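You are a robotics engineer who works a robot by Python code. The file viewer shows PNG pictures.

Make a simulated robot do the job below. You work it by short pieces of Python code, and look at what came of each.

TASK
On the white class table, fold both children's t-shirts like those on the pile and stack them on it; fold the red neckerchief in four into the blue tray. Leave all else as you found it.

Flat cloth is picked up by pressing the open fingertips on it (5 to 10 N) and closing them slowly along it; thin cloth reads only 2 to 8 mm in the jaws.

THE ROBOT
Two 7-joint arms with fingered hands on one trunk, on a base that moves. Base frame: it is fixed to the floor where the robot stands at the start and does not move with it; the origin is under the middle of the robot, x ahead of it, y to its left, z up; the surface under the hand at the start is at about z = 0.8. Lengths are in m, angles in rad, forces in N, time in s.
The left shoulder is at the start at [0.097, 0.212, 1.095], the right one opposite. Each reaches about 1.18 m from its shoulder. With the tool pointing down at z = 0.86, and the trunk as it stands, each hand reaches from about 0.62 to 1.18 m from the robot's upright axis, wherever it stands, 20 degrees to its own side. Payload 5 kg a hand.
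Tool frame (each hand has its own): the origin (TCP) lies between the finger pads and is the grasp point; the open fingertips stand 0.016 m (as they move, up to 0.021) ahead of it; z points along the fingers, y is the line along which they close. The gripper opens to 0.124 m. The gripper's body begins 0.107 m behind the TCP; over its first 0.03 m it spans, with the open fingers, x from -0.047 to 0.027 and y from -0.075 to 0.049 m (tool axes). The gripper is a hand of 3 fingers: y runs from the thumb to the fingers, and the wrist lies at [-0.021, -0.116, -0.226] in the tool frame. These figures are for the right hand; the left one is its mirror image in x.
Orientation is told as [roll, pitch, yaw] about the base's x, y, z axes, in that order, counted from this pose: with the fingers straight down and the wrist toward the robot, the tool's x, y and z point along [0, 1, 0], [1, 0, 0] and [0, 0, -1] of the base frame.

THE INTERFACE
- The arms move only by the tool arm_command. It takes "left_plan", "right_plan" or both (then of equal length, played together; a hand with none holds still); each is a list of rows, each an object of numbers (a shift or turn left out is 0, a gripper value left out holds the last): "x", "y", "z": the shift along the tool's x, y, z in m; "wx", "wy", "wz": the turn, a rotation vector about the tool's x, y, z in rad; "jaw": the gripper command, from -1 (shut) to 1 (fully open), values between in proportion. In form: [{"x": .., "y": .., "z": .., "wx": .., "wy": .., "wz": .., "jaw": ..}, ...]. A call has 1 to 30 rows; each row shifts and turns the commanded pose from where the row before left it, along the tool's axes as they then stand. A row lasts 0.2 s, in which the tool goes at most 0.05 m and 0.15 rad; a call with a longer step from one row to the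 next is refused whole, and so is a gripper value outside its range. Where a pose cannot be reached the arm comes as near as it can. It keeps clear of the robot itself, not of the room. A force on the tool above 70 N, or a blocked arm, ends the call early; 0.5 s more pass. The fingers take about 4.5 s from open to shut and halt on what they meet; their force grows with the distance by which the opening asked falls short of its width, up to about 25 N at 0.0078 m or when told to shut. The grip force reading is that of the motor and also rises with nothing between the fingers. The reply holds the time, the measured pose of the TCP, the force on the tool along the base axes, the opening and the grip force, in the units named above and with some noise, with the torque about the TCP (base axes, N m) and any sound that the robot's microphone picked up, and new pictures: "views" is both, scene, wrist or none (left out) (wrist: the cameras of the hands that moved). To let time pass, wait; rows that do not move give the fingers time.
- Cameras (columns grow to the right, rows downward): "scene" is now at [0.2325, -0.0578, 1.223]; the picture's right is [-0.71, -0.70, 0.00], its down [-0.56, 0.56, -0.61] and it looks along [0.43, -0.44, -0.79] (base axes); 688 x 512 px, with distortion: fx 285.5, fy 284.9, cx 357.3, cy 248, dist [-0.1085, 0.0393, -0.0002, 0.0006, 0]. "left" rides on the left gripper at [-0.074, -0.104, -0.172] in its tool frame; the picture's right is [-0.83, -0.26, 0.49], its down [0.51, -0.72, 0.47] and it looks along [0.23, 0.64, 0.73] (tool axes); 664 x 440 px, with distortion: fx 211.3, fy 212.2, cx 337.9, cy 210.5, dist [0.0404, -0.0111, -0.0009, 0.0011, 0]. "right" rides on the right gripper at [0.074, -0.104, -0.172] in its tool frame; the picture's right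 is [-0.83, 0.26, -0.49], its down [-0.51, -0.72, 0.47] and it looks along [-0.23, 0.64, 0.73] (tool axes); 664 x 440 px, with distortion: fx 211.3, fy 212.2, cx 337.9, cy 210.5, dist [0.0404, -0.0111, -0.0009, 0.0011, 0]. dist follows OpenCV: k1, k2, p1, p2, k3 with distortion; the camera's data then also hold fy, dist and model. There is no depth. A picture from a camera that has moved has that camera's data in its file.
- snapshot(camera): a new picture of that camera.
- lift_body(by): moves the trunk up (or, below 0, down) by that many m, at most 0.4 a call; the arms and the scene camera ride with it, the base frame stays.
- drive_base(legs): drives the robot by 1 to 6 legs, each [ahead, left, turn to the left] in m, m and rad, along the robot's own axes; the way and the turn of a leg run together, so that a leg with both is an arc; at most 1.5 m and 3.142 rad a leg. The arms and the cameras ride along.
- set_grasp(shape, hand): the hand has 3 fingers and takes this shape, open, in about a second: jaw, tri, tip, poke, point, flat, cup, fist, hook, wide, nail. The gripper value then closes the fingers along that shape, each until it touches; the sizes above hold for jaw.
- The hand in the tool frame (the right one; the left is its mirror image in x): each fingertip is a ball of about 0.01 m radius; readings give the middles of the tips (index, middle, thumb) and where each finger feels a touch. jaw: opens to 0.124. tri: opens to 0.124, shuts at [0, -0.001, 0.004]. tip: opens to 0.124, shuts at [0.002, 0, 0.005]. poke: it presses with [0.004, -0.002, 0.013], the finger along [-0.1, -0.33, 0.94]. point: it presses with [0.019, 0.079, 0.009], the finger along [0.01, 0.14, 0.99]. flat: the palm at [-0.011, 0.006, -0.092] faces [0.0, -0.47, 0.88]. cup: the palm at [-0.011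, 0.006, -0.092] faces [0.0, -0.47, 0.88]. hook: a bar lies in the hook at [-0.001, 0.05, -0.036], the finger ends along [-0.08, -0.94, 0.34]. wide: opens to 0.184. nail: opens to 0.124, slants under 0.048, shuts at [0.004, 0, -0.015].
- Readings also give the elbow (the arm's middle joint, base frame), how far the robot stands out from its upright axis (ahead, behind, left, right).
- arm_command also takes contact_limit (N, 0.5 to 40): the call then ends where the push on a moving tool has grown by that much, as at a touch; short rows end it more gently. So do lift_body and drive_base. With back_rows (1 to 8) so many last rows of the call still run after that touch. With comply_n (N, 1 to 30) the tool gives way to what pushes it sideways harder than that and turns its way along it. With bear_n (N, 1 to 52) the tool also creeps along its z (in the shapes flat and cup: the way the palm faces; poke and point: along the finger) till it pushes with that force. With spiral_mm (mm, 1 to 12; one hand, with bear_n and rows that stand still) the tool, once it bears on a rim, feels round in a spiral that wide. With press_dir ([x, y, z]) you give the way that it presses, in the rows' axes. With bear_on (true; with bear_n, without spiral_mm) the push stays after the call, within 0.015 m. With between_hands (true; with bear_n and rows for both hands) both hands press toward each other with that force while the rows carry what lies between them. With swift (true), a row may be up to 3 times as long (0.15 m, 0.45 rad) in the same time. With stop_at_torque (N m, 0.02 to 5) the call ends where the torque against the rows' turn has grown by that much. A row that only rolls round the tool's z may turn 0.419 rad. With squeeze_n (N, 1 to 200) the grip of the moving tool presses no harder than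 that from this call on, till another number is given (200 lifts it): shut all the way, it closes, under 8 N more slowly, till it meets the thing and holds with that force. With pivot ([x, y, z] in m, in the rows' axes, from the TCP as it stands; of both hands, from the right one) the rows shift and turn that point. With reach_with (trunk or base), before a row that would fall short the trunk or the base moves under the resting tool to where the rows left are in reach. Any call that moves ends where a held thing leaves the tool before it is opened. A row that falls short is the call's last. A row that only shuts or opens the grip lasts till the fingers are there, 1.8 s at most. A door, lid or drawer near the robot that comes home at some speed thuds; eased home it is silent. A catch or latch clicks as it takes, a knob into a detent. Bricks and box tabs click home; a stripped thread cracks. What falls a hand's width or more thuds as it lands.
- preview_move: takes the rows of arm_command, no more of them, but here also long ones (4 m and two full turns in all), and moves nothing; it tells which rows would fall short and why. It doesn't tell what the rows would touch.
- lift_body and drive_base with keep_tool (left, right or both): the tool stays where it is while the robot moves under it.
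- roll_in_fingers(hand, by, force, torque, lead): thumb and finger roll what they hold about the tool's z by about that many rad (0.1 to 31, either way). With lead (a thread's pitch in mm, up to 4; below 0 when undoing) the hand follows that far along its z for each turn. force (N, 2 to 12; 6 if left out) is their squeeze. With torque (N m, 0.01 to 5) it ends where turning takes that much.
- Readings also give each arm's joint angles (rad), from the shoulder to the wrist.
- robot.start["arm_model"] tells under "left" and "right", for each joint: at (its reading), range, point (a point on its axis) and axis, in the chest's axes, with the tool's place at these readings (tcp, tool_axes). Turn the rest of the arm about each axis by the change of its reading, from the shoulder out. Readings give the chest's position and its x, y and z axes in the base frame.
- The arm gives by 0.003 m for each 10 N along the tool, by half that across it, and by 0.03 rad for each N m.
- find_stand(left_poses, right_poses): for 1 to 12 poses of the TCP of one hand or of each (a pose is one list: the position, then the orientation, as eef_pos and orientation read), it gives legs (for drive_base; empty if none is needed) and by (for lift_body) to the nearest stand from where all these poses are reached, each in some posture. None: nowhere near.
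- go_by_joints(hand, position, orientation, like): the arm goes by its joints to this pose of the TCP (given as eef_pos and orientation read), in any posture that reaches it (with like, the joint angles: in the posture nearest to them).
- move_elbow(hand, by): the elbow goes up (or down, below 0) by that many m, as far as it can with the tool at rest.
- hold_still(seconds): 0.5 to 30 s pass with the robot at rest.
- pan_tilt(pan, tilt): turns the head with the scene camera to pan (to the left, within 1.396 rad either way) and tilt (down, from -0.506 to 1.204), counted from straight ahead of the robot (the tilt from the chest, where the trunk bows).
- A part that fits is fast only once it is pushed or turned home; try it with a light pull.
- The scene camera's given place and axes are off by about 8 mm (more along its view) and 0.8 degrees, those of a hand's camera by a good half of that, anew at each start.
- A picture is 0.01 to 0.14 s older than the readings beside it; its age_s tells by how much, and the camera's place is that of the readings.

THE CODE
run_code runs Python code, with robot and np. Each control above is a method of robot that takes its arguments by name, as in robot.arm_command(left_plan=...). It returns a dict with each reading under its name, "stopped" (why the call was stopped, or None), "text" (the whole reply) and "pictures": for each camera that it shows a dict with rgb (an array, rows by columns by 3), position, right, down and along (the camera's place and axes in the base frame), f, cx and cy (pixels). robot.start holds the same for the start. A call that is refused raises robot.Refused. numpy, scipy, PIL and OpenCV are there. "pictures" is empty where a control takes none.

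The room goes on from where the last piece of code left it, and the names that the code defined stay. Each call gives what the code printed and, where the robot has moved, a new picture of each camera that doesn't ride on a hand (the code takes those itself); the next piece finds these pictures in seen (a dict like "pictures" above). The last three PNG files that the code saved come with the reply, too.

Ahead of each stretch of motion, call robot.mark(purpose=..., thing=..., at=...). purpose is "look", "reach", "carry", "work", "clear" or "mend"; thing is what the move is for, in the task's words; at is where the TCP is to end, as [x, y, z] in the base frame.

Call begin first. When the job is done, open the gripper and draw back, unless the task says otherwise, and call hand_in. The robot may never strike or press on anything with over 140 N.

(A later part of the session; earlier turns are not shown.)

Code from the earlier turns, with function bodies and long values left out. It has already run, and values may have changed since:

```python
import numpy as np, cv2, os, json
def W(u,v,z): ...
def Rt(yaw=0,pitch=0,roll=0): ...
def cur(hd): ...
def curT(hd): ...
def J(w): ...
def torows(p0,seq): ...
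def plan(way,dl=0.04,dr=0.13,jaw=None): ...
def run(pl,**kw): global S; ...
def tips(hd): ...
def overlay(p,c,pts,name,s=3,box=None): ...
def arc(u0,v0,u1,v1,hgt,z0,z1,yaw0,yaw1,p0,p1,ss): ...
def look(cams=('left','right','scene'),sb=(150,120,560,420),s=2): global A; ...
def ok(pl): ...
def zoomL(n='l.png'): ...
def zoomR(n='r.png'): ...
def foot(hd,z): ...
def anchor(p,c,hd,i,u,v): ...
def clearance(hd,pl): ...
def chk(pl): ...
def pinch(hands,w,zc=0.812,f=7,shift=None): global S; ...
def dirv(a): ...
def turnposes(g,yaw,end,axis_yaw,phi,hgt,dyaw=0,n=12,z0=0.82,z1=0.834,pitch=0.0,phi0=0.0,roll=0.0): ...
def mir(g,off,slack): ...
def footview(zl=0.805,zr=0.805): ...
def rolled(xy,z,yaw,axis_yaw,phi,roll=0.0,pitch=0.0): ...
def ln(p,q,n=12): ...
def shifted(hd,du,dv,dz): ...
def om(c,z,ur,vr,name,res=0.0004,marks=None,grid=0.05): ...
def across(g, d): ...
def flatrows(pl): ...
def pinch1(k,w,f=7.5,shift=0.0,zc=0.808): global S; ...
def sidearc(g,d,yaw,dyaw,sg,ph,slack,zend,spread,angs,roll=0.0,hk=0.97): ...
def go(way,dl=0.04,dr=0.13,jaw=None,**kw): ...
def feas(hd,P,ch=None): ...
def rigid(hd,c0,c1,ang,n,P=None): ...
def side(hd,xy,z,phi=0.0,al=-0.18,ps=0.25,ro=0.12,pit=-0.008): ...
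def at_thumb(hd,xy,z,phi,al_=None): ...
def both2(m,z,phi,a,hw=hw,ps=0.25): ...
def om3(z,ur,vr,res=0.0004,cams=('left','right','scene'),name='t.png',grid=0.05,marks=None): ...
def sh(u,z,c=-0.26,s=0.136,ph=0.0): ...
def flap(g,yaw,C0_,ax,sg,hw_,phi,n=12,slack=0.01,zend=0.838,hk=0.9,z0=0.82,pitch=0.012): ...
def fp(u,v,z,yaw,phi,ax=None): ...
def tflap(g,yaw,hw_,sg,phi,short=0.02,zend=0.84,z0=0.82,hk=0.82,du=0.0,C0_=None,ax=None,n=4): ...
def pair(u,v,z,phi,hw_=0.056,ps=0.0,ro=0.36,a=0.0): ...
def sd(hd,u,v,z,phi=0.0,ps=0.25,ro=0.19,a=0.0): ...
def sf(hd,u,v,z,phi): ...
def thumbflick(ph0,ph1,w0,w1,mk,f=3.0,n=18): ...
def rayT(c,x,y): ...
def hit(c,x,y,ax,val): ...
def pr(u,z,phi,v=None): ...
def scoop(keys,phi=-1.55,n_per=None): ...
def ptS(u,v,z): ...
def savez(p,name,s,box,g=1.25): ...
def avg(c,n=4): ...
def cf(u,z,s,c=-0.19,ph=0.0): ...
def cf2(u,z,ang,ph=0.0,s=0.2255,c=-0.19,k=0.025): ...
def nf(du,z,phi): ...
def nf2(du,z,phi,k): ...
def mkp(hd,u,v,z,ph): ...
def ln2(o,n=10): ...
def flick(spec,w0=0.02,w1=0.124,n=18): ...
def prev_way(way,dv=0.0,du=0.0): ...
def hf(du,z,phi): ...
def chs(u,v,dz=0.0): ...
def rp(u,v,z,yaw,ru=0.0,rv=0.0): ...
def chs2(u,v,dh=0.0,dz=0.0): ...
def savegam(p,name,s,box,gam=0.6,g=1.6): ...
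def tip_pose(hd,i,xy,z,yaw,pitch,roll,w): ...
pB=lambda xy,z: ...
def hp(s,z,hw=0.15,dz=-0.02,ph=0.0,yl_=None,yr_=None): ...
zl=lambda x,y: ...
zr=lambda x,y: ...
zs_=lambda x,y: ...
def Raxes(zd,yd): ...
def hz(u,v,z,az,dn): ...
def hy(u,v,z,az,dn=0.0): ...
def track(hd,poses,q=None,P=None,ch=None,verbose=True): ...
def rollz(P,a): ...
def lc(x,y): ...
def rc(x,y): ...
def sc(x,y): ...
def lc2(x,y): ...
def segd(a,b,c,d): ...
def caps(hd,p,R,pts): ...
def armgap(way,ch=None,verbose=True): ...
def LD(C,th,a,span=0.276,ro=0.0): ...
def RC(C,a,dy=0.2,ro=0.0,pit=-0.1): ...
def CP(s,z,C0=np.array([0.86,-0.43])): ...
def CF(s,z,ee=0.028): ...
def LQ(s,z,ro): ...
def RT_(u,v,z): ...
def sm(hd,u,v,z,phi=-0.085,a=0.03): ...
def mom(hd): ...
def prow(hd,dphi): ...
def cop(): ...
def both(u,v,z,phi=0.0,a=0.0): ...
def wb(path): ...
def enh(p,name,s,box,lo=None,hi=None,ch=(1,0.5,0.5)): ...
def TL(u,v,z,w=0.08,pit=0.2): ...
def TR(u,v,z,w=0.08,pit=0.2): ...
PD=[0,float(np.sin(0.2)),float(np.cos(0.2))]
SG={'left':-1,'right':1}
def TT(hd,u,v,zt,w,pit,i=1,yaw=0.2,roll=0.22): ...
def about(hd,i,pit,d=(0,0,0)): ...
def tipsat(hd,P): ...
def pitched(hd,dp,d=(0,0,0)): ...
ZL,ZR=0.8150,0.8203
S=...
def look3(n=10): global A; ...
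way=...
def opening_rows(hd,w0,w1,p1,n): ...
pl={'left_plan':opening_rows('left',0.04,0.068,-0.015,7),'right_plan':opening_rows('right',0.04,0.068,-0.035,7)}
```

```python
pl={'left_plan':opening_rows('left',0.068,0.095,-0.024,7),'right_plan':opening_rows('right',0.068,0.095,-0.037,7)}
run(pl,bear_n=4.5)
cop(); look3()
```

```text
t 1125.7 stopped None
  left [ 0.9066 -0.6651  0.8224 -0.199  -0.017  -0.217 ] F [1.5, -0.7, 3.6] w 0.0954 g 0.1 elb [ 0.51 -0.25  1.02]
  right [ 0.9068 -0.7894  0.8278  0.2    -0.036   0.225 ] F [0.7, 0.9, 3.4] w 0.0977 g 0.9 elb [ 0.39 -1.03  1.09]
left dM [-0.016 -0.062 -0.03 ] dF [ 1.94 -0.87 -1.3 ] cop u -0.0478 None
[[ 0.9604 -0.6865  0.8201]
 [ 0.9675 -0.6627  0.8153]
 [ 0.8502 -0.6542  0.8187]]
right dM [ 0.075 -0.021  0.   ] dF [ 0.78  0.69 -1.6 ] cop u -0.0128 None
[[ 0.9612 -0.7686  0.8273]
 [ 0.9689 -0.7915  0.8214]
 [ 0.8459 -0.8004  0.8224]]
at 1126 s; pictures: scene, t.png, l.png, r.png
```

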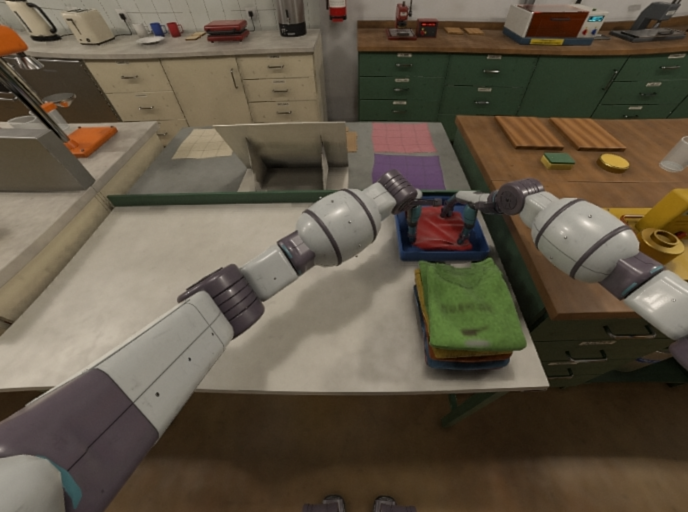

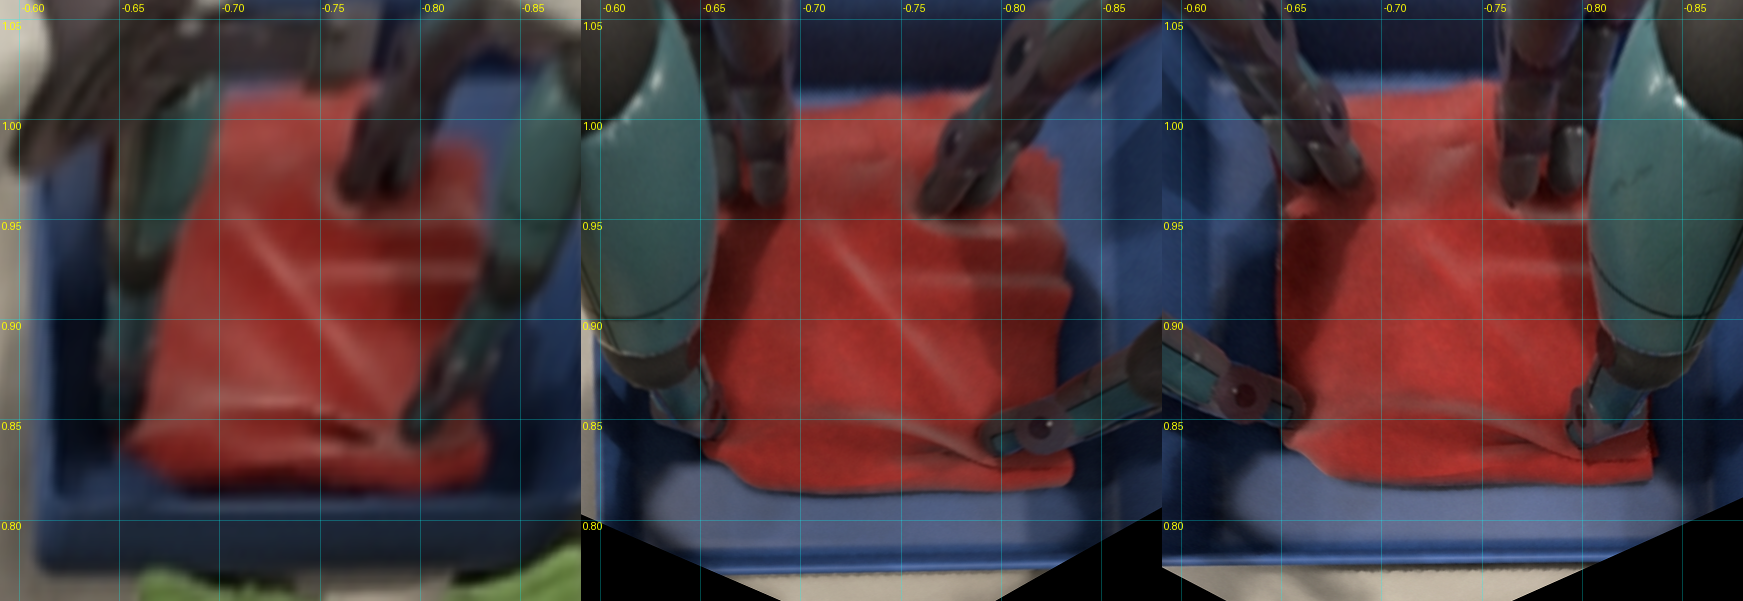

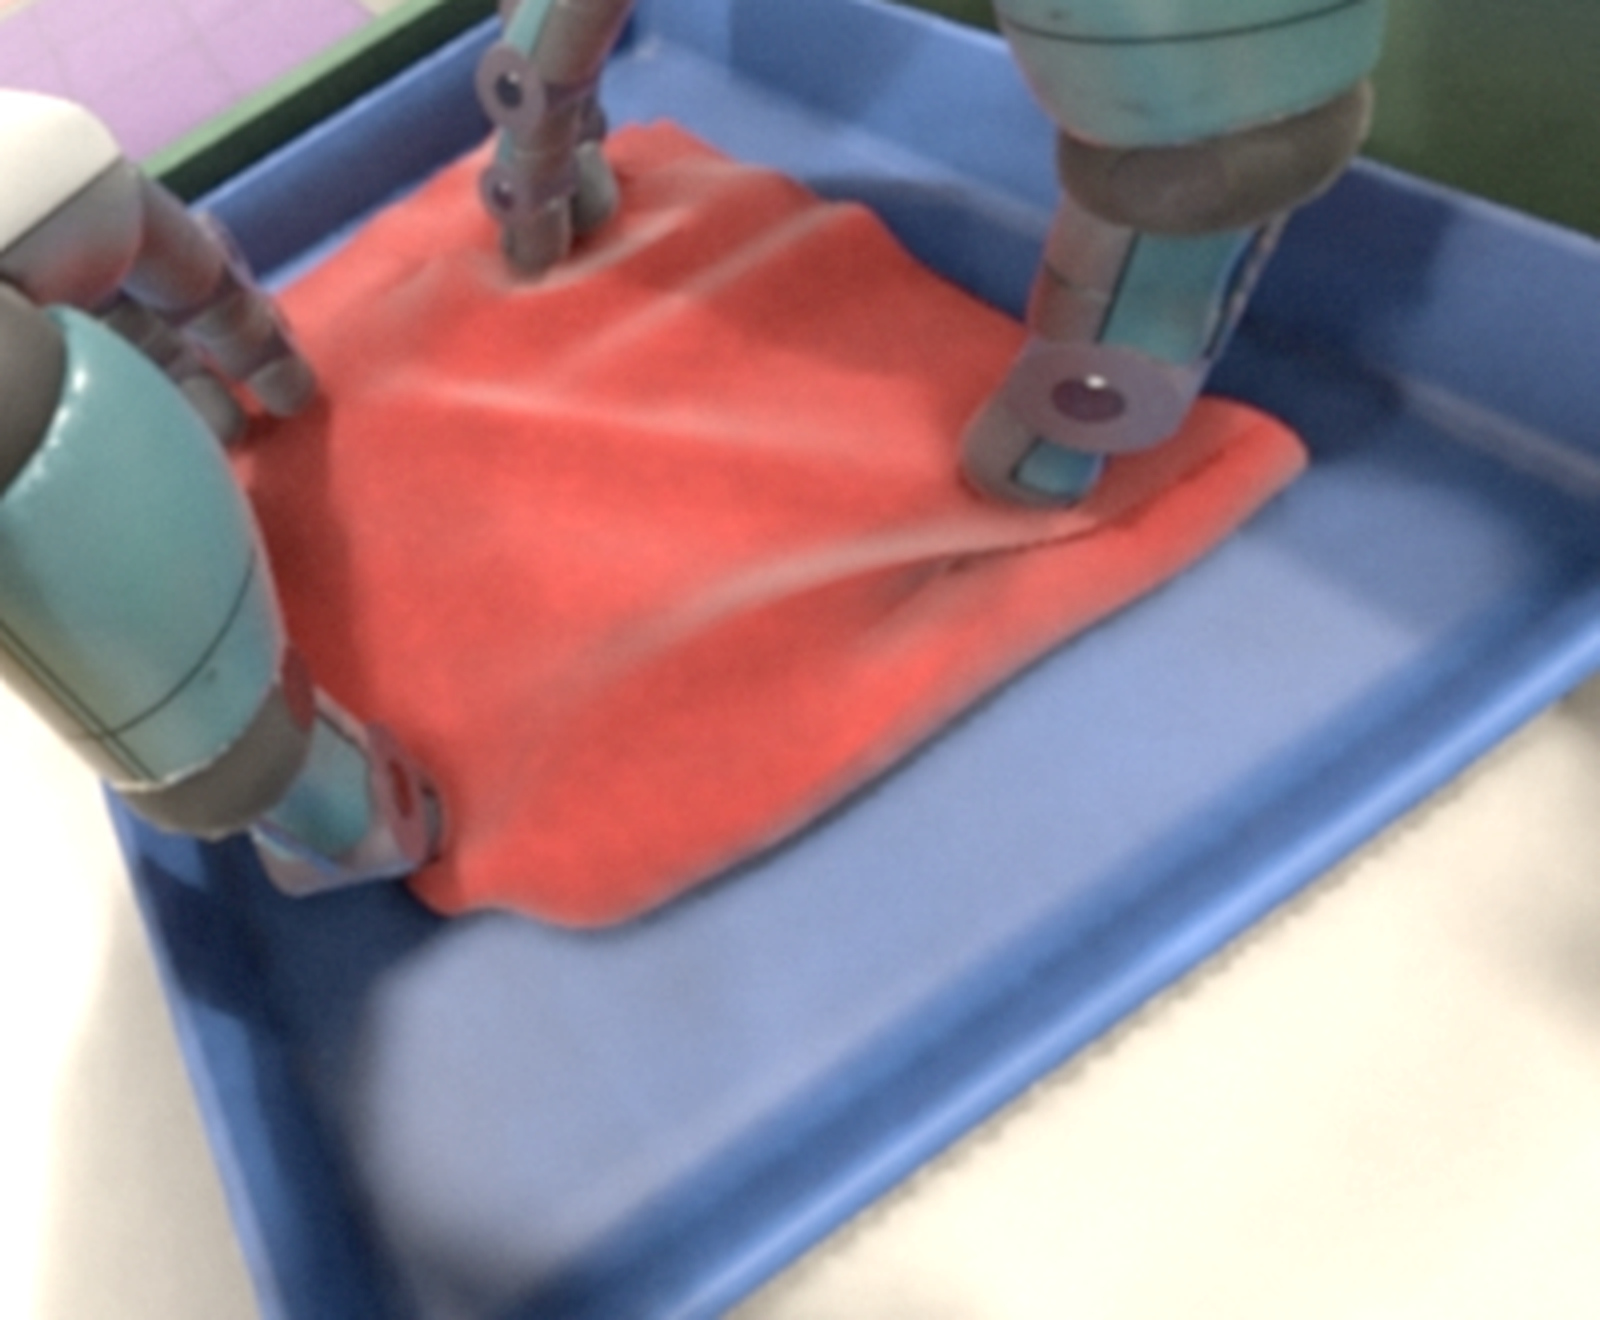

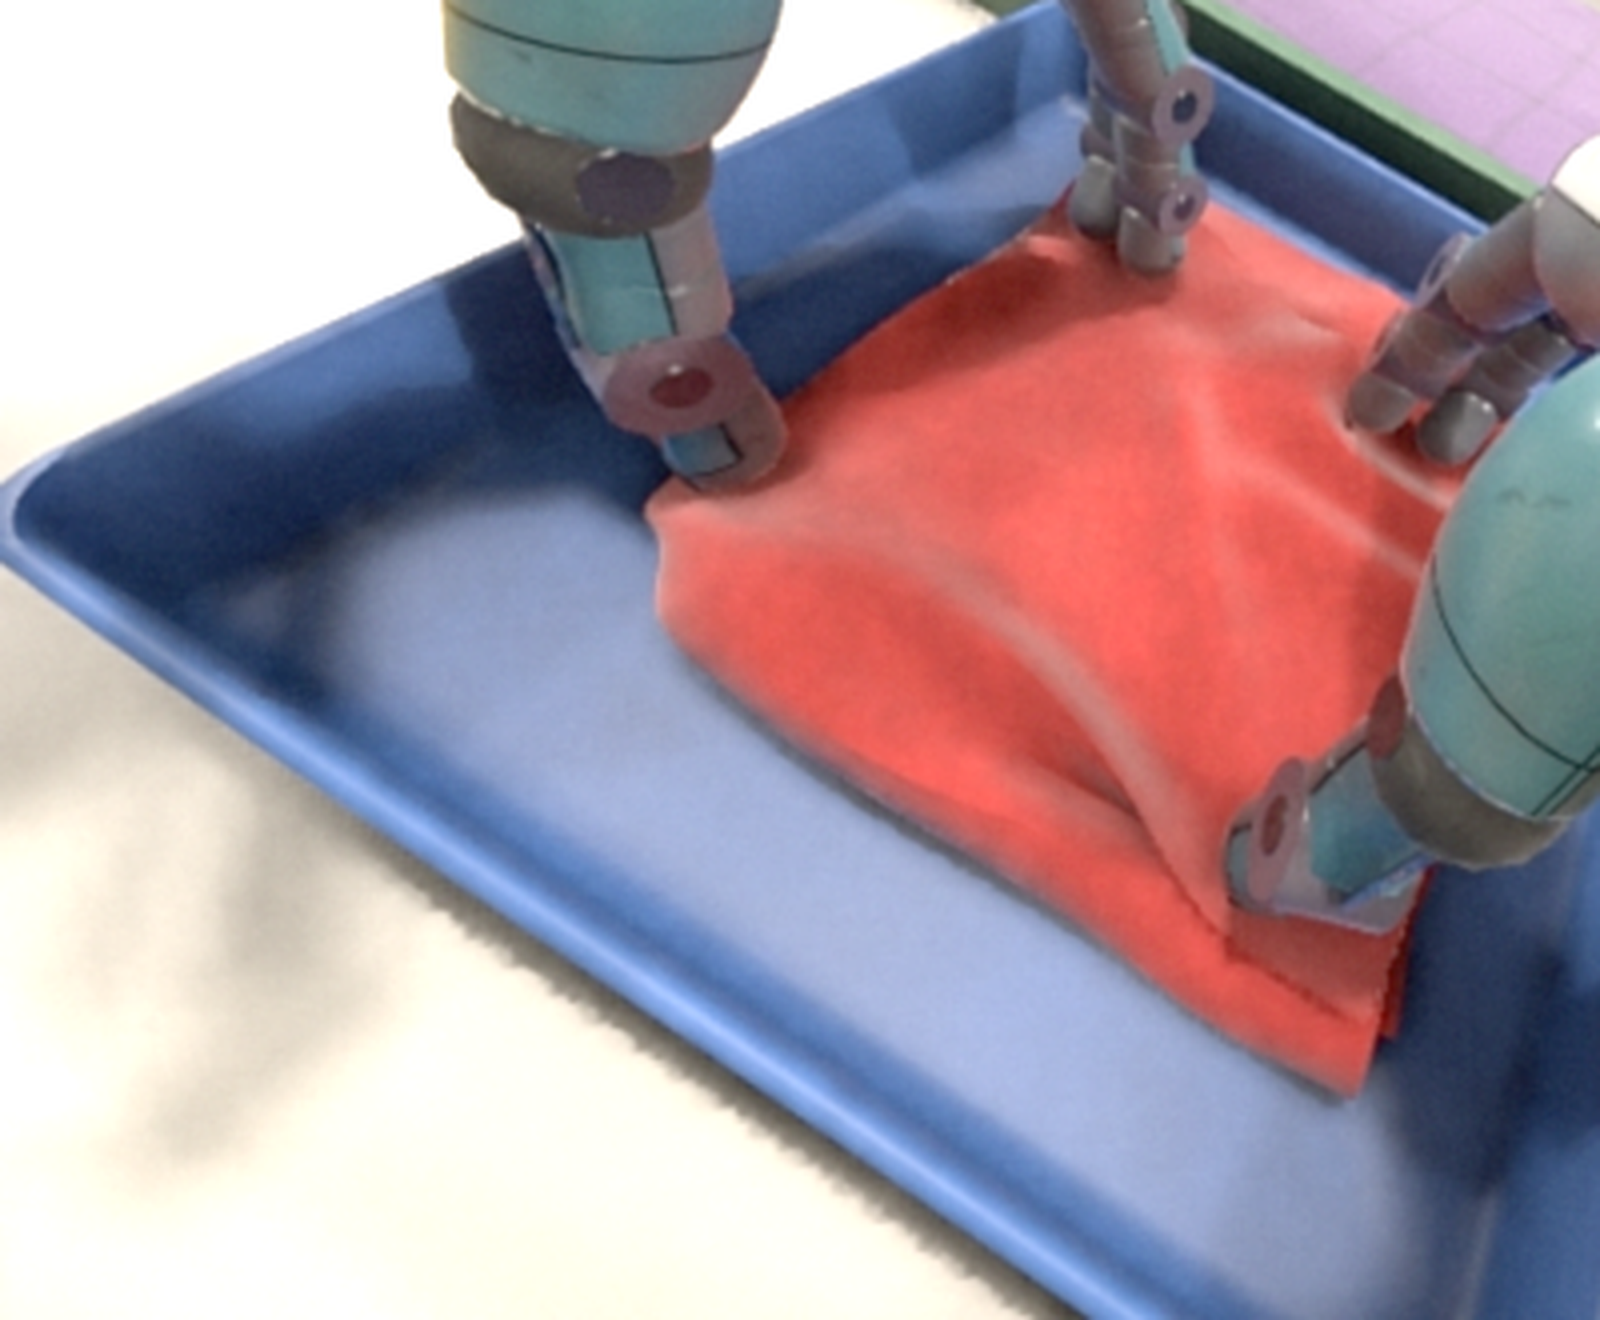

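```python
pl={'left_plan':opening_rows('left',0.095,0.095,0.06,7),'right_plan':opening_rows('right',0.097,0.123,-0.03,7)}
for r_ in pl['left_plan']: r_.pop('jaw')
run(pl,bear_n=4.5)
cop(); look3()
```

```text
t 1127.8 stopped None
  left [ 0.9076 -0.6644  0.8256 -0.199   0.05   -0.215 ] F [1.5, -0.7, 4.0] w 0.0893 g 4.1 elb [ 0.51 -0.25  1.03]
  right [ 0.8946 -0.7912  0.8262  0.202  -0.033   0.218 ] F [0.7, 0.7, 3.9] w 0.114 g 0.0 elb [ 0.38 -1.04  1.09]
left dM [-0.027 -0.133 -0.07 ] dF [ 1.94 -0.87 -0.9 ] cop u -0.1481 None
[[ 0.9542 -0.684   0.8189]
 [ 0.9631 -0.6611  0.8166]
 [ 0.8594 -0.6557  0.8228]]
right dM [ 0.034 -0.171 -0.02 ] dF [ 0.87  0.51 -1.1 ] cop u -0.1557 [None, [-0.0219, 0.0785, 0.0158], None]
[[ 0.9626 -0.769   0.8266]
 [ 0.9711 -0.7907  0.8216]
 [ 0.8221 -0.8069  0.8223]]
at 1131 s; pictures: scene, t.png, l.png, r.png
```

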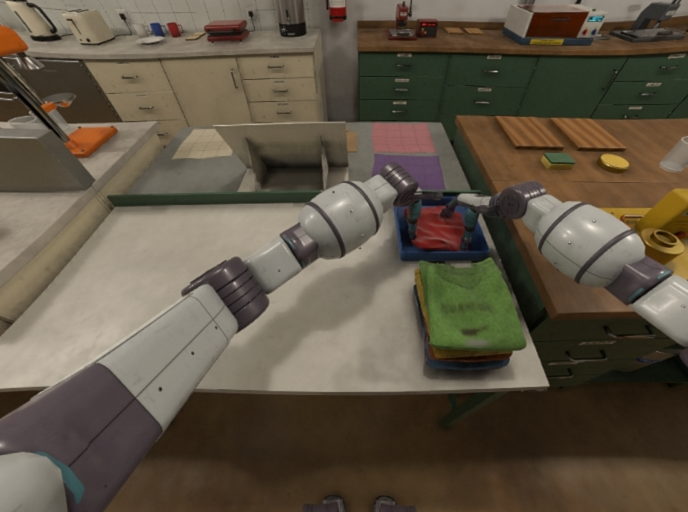

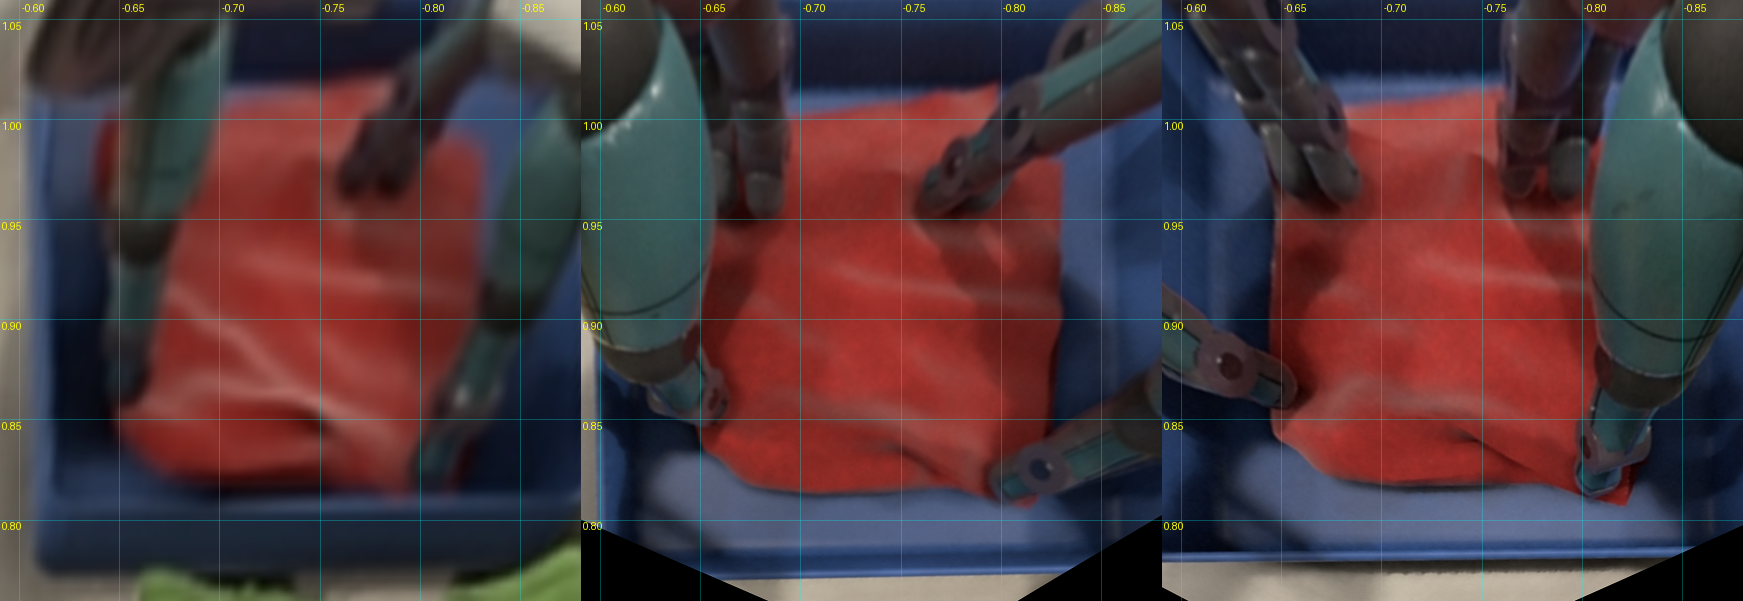

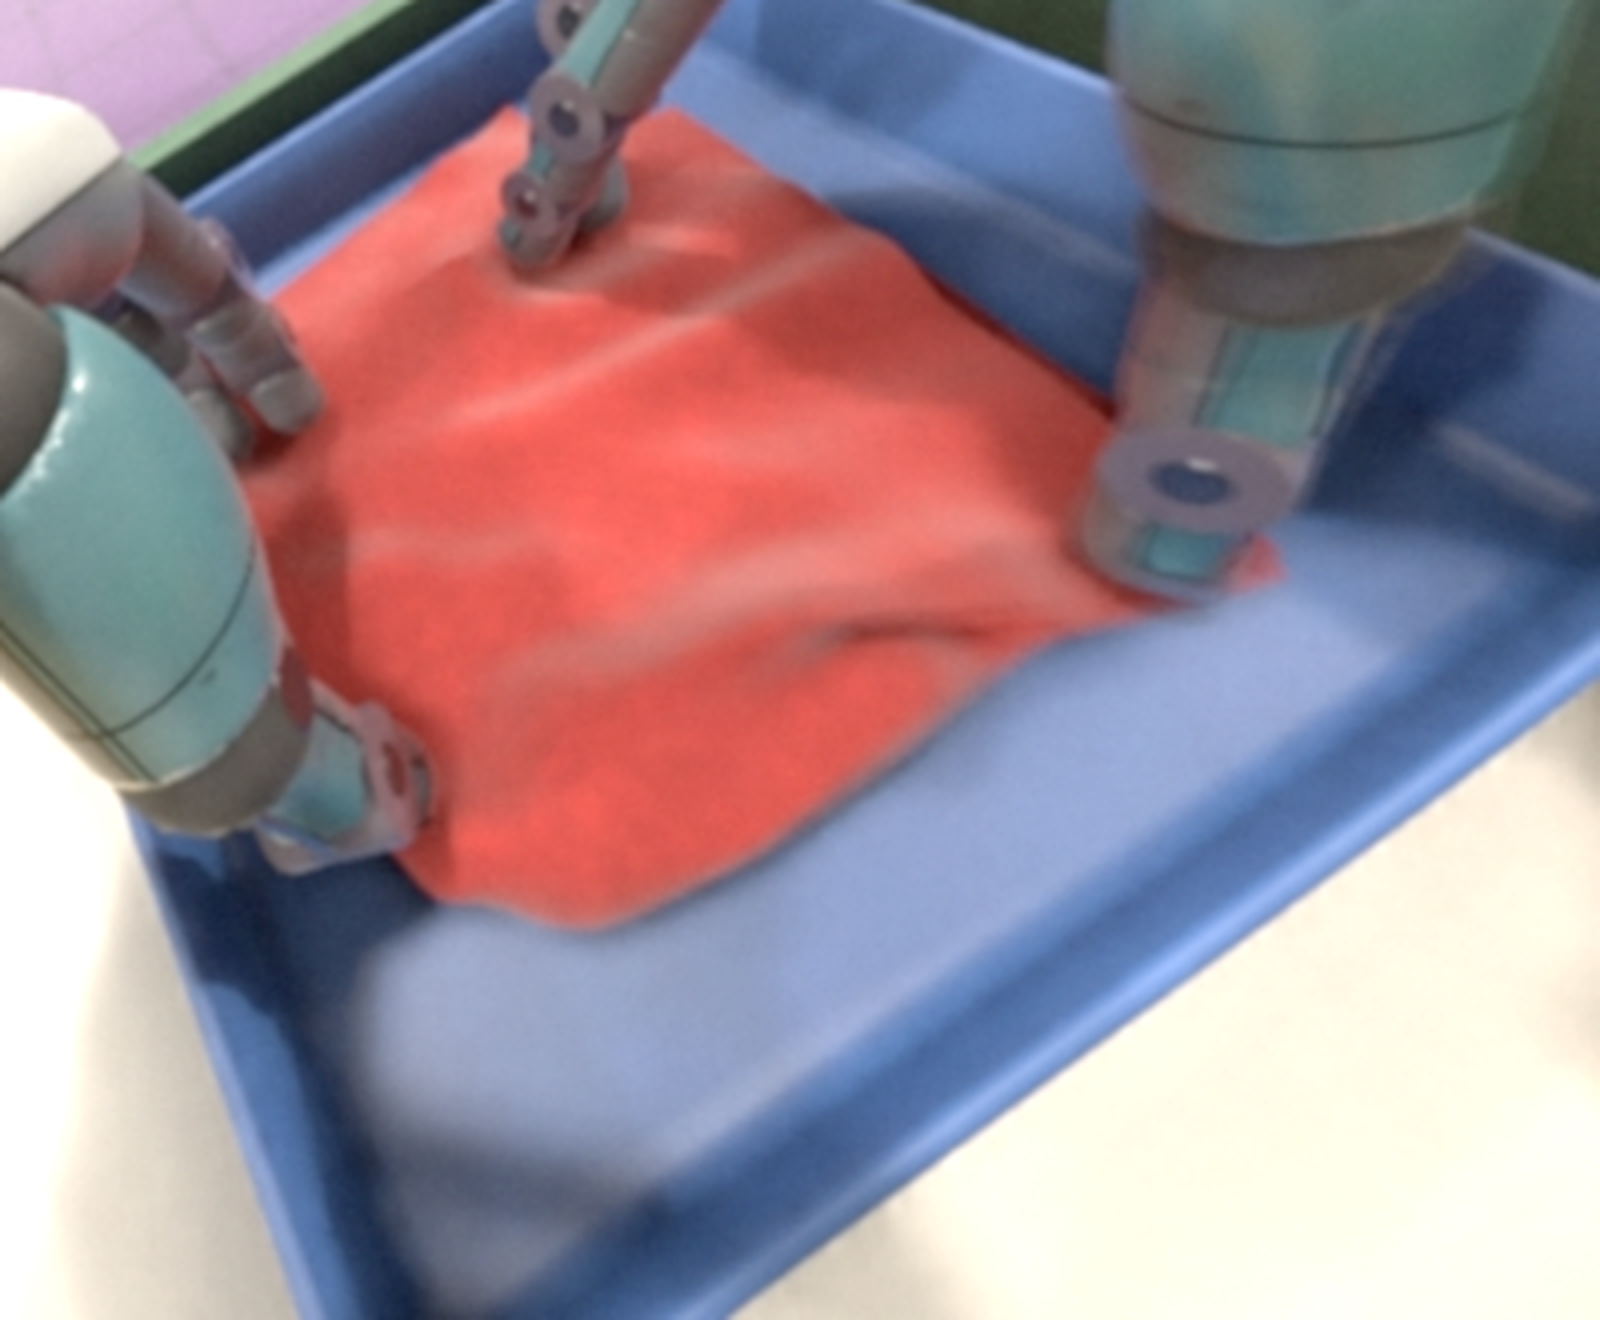

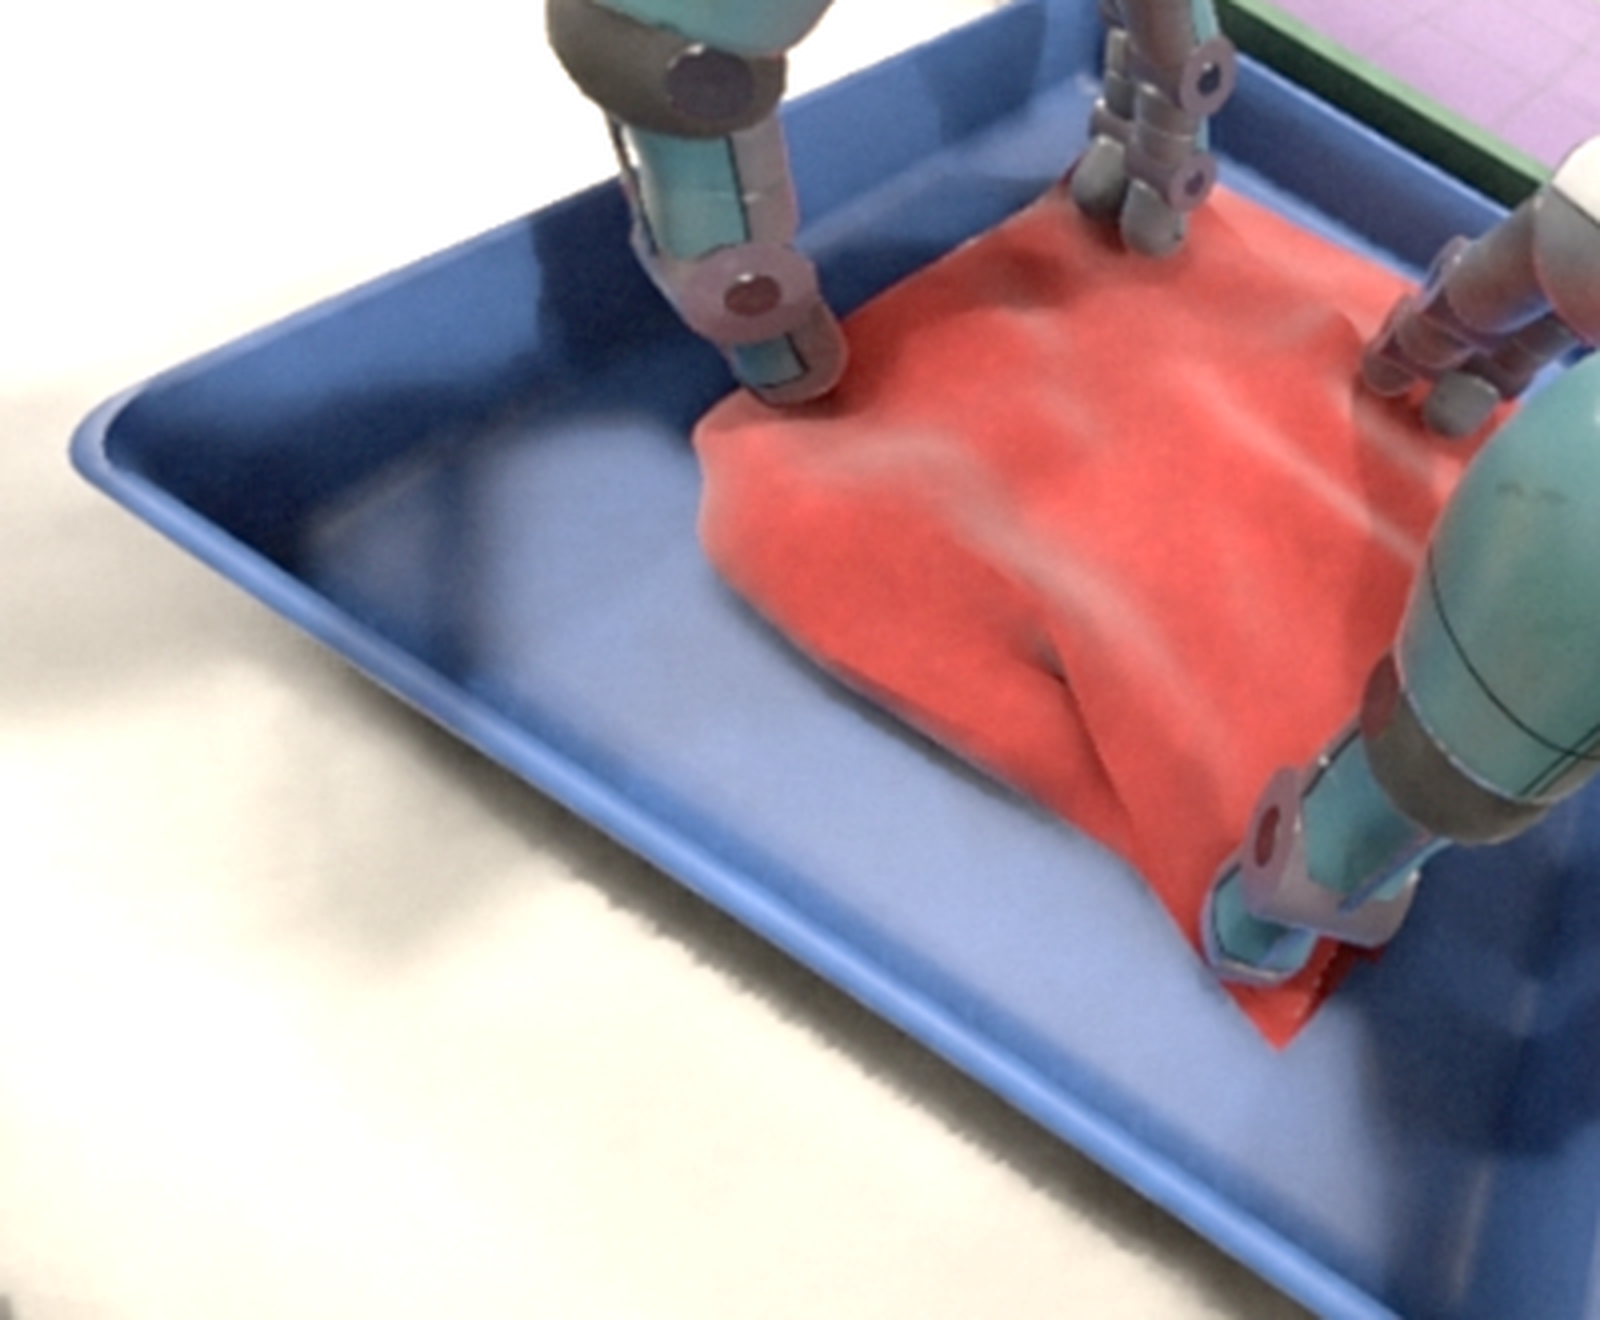

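```python
robot.mark(purpose='clear',thing='red neckerchief',at=list(map(float,W(0.89,-0.80,0.89))))
way={hd:[about(hd,1,0.14,(0,0,0.001)),about(hd,1,0.16,(-0.003,0,0.015)),about(hd,1,0.16,(-0.015,0.012 if hd=='left' else -0.012,0.06))] for hd in SG}
go(way,dl=[0.01,0.006,0.015],dr=0.05)
print(tips('left')); print(tips('right'))
look3(16)
```

```text
reach True {'left': (0.04, 'palm', 'tray', 0), 'right': (0.042, 'palm', 'tray', 0)}
t 1133.3 stopped None
  left [ 0.8949 -0.6527  0.8883 -0.196   0.171  -0.216 ] F [0.9, -0.4, -0.5] w 0.0942 g 0.1 elb [ 0.53 -0.25  1.06]
  right [ 0.8826 -0.8037  0.8995  0.202   0.167   0.222 ] F [0.8, 0.5, 0.5] w 0.1216 g 0.0 elb [ 0.4  -1.04  1.12]
[[ 0.9492 -0.6733  0.8752]
 [ 0.9523 -0.6506  0.8701]
 [ 0.8381 -0.6423  0.8956]]
[[ 0.9493 -0.7817  0.8858]
 [ 0.9526 -0.8049  0.8794]
 [ 0.8132 -0.8178  0.9099]]
at 1133 s; pictures: scene, t.png, l.png, r.png
```

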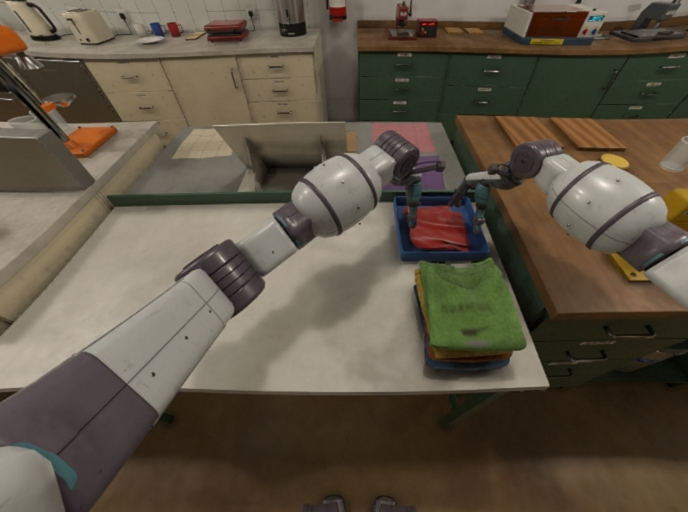

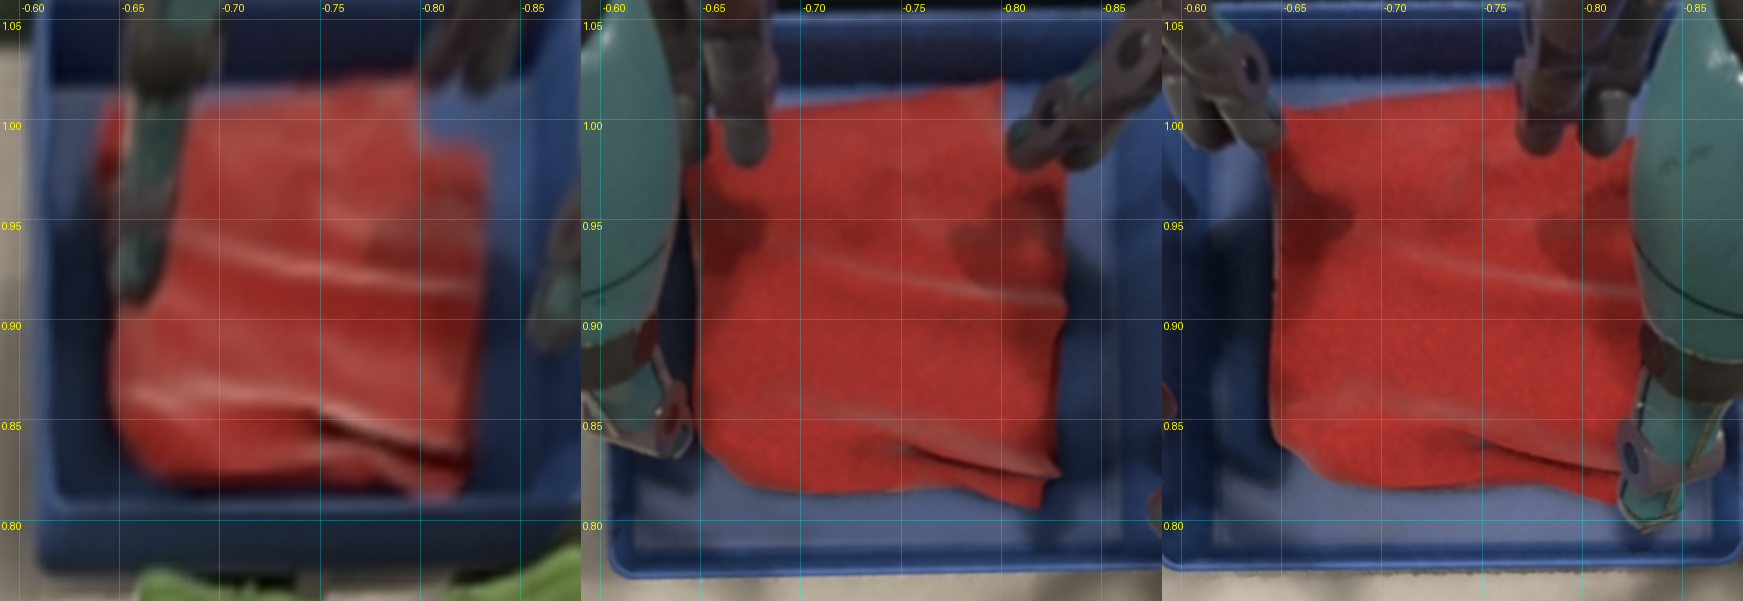

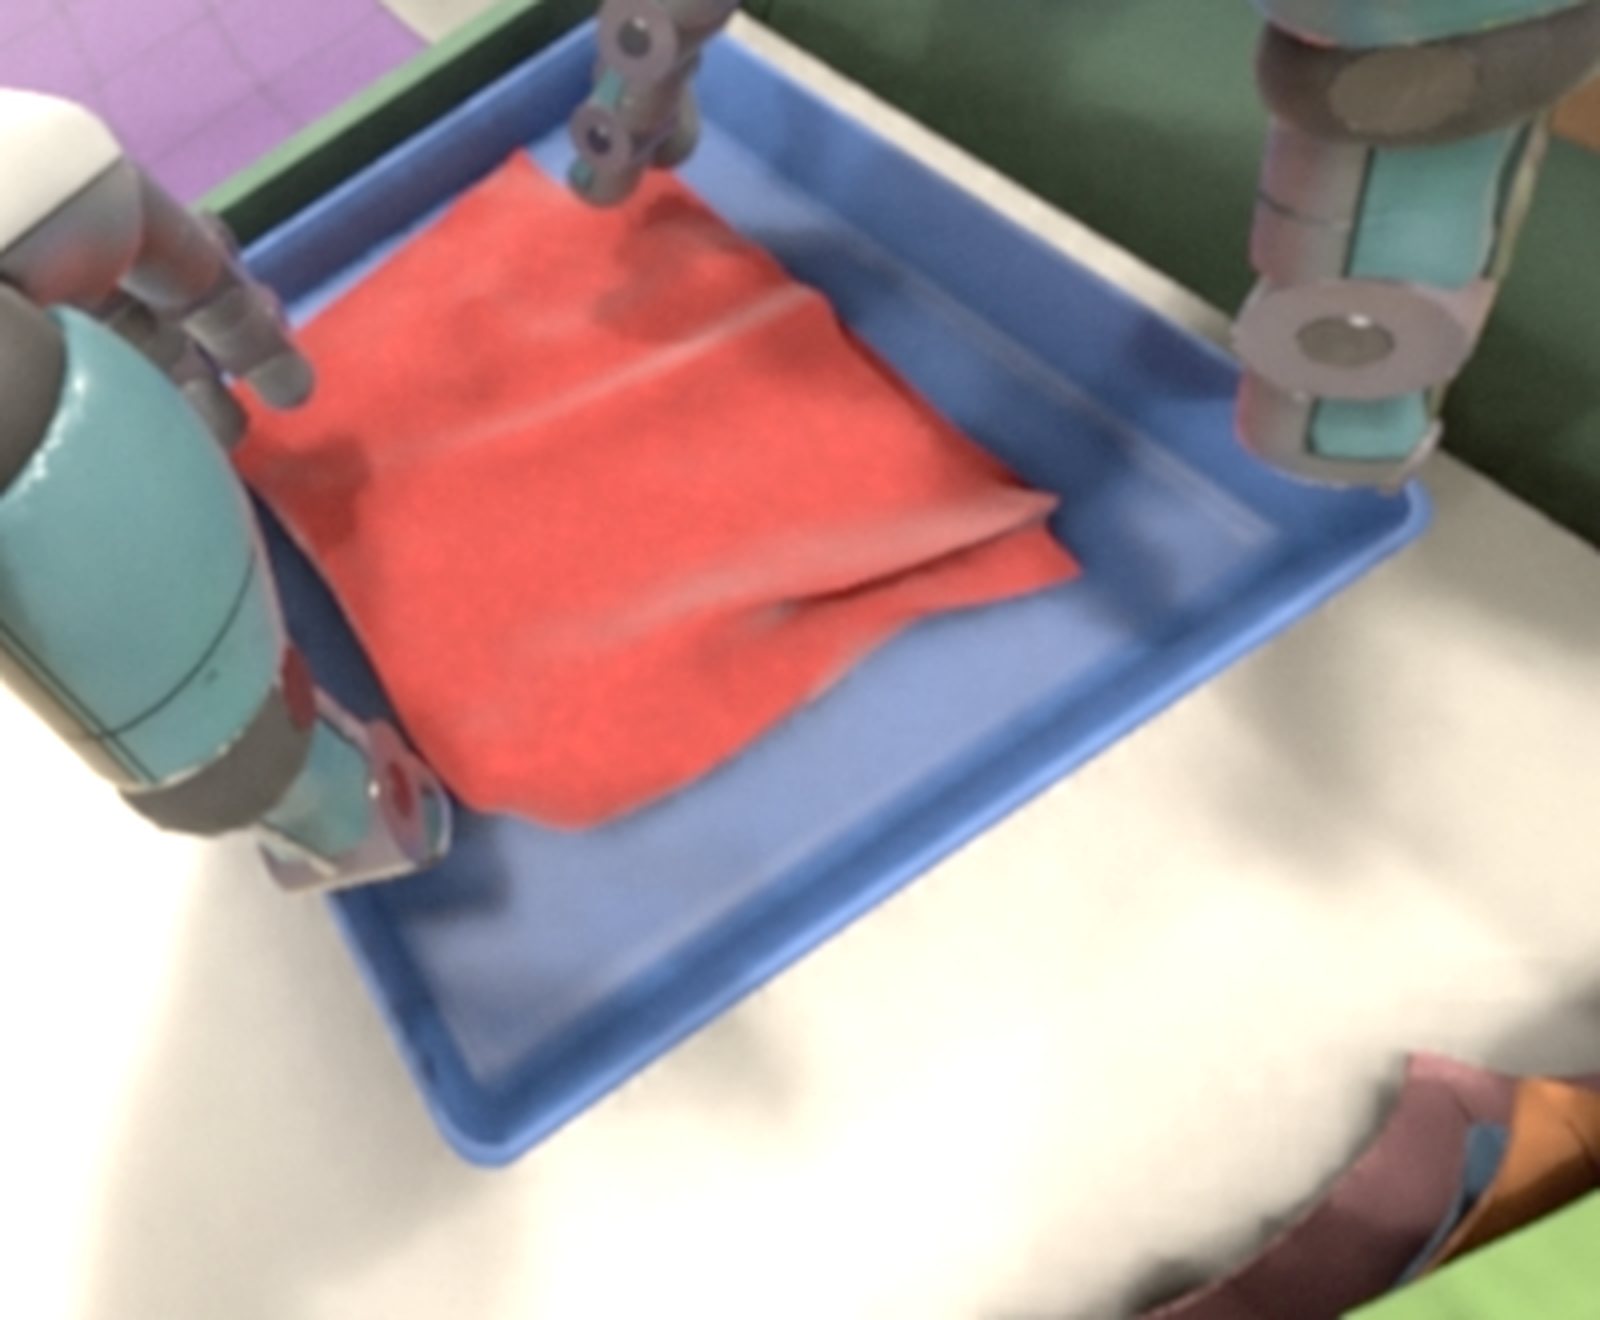

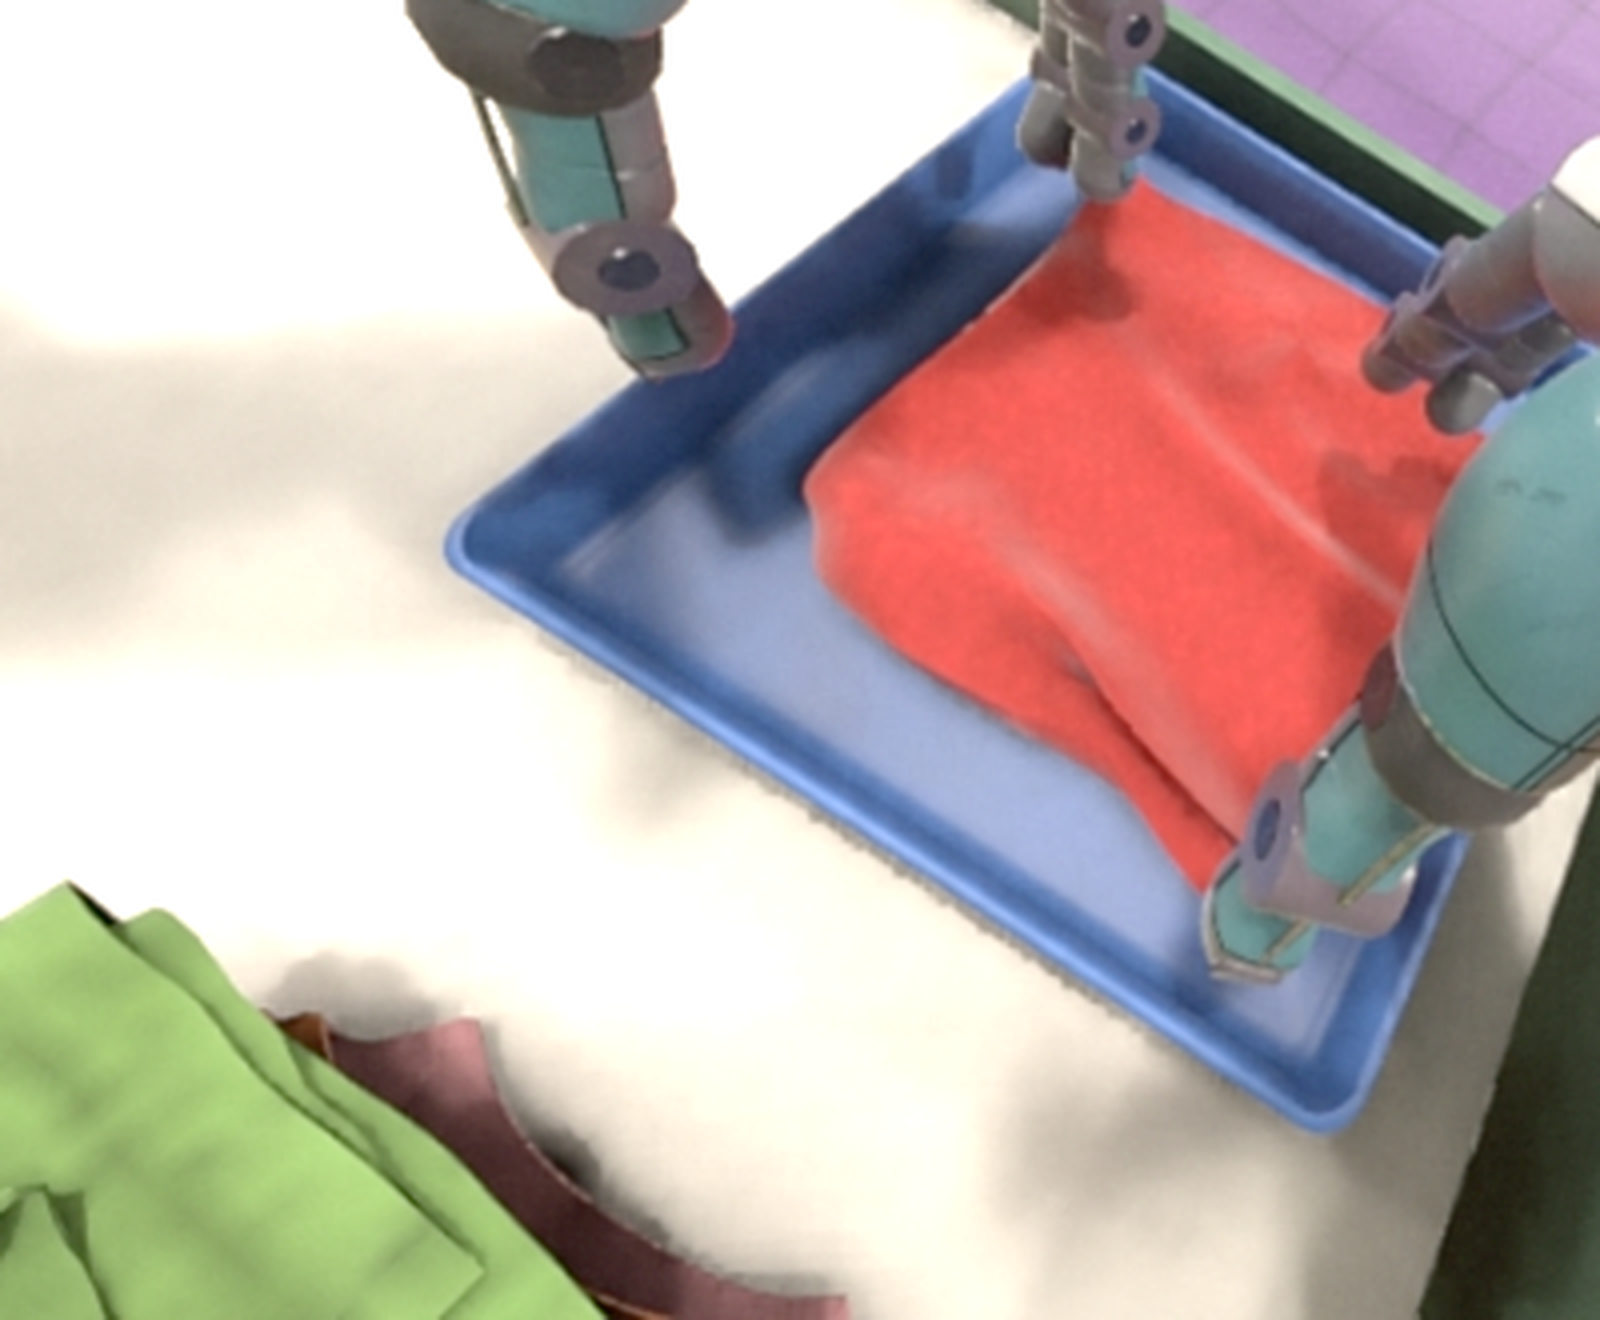

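```python
A={c:avg(c,40) for c in ('scene','left','right')}
enh(A['left'],'l.png',10,(360,135,510,245))
enh(A['right'],'r.png',8,(230,145,400,300))
enh(A['scene'],'a.png',18,(400,198,480,256))
```

```text
at 1133 s; pictures: l.png, r.png, a.png
```

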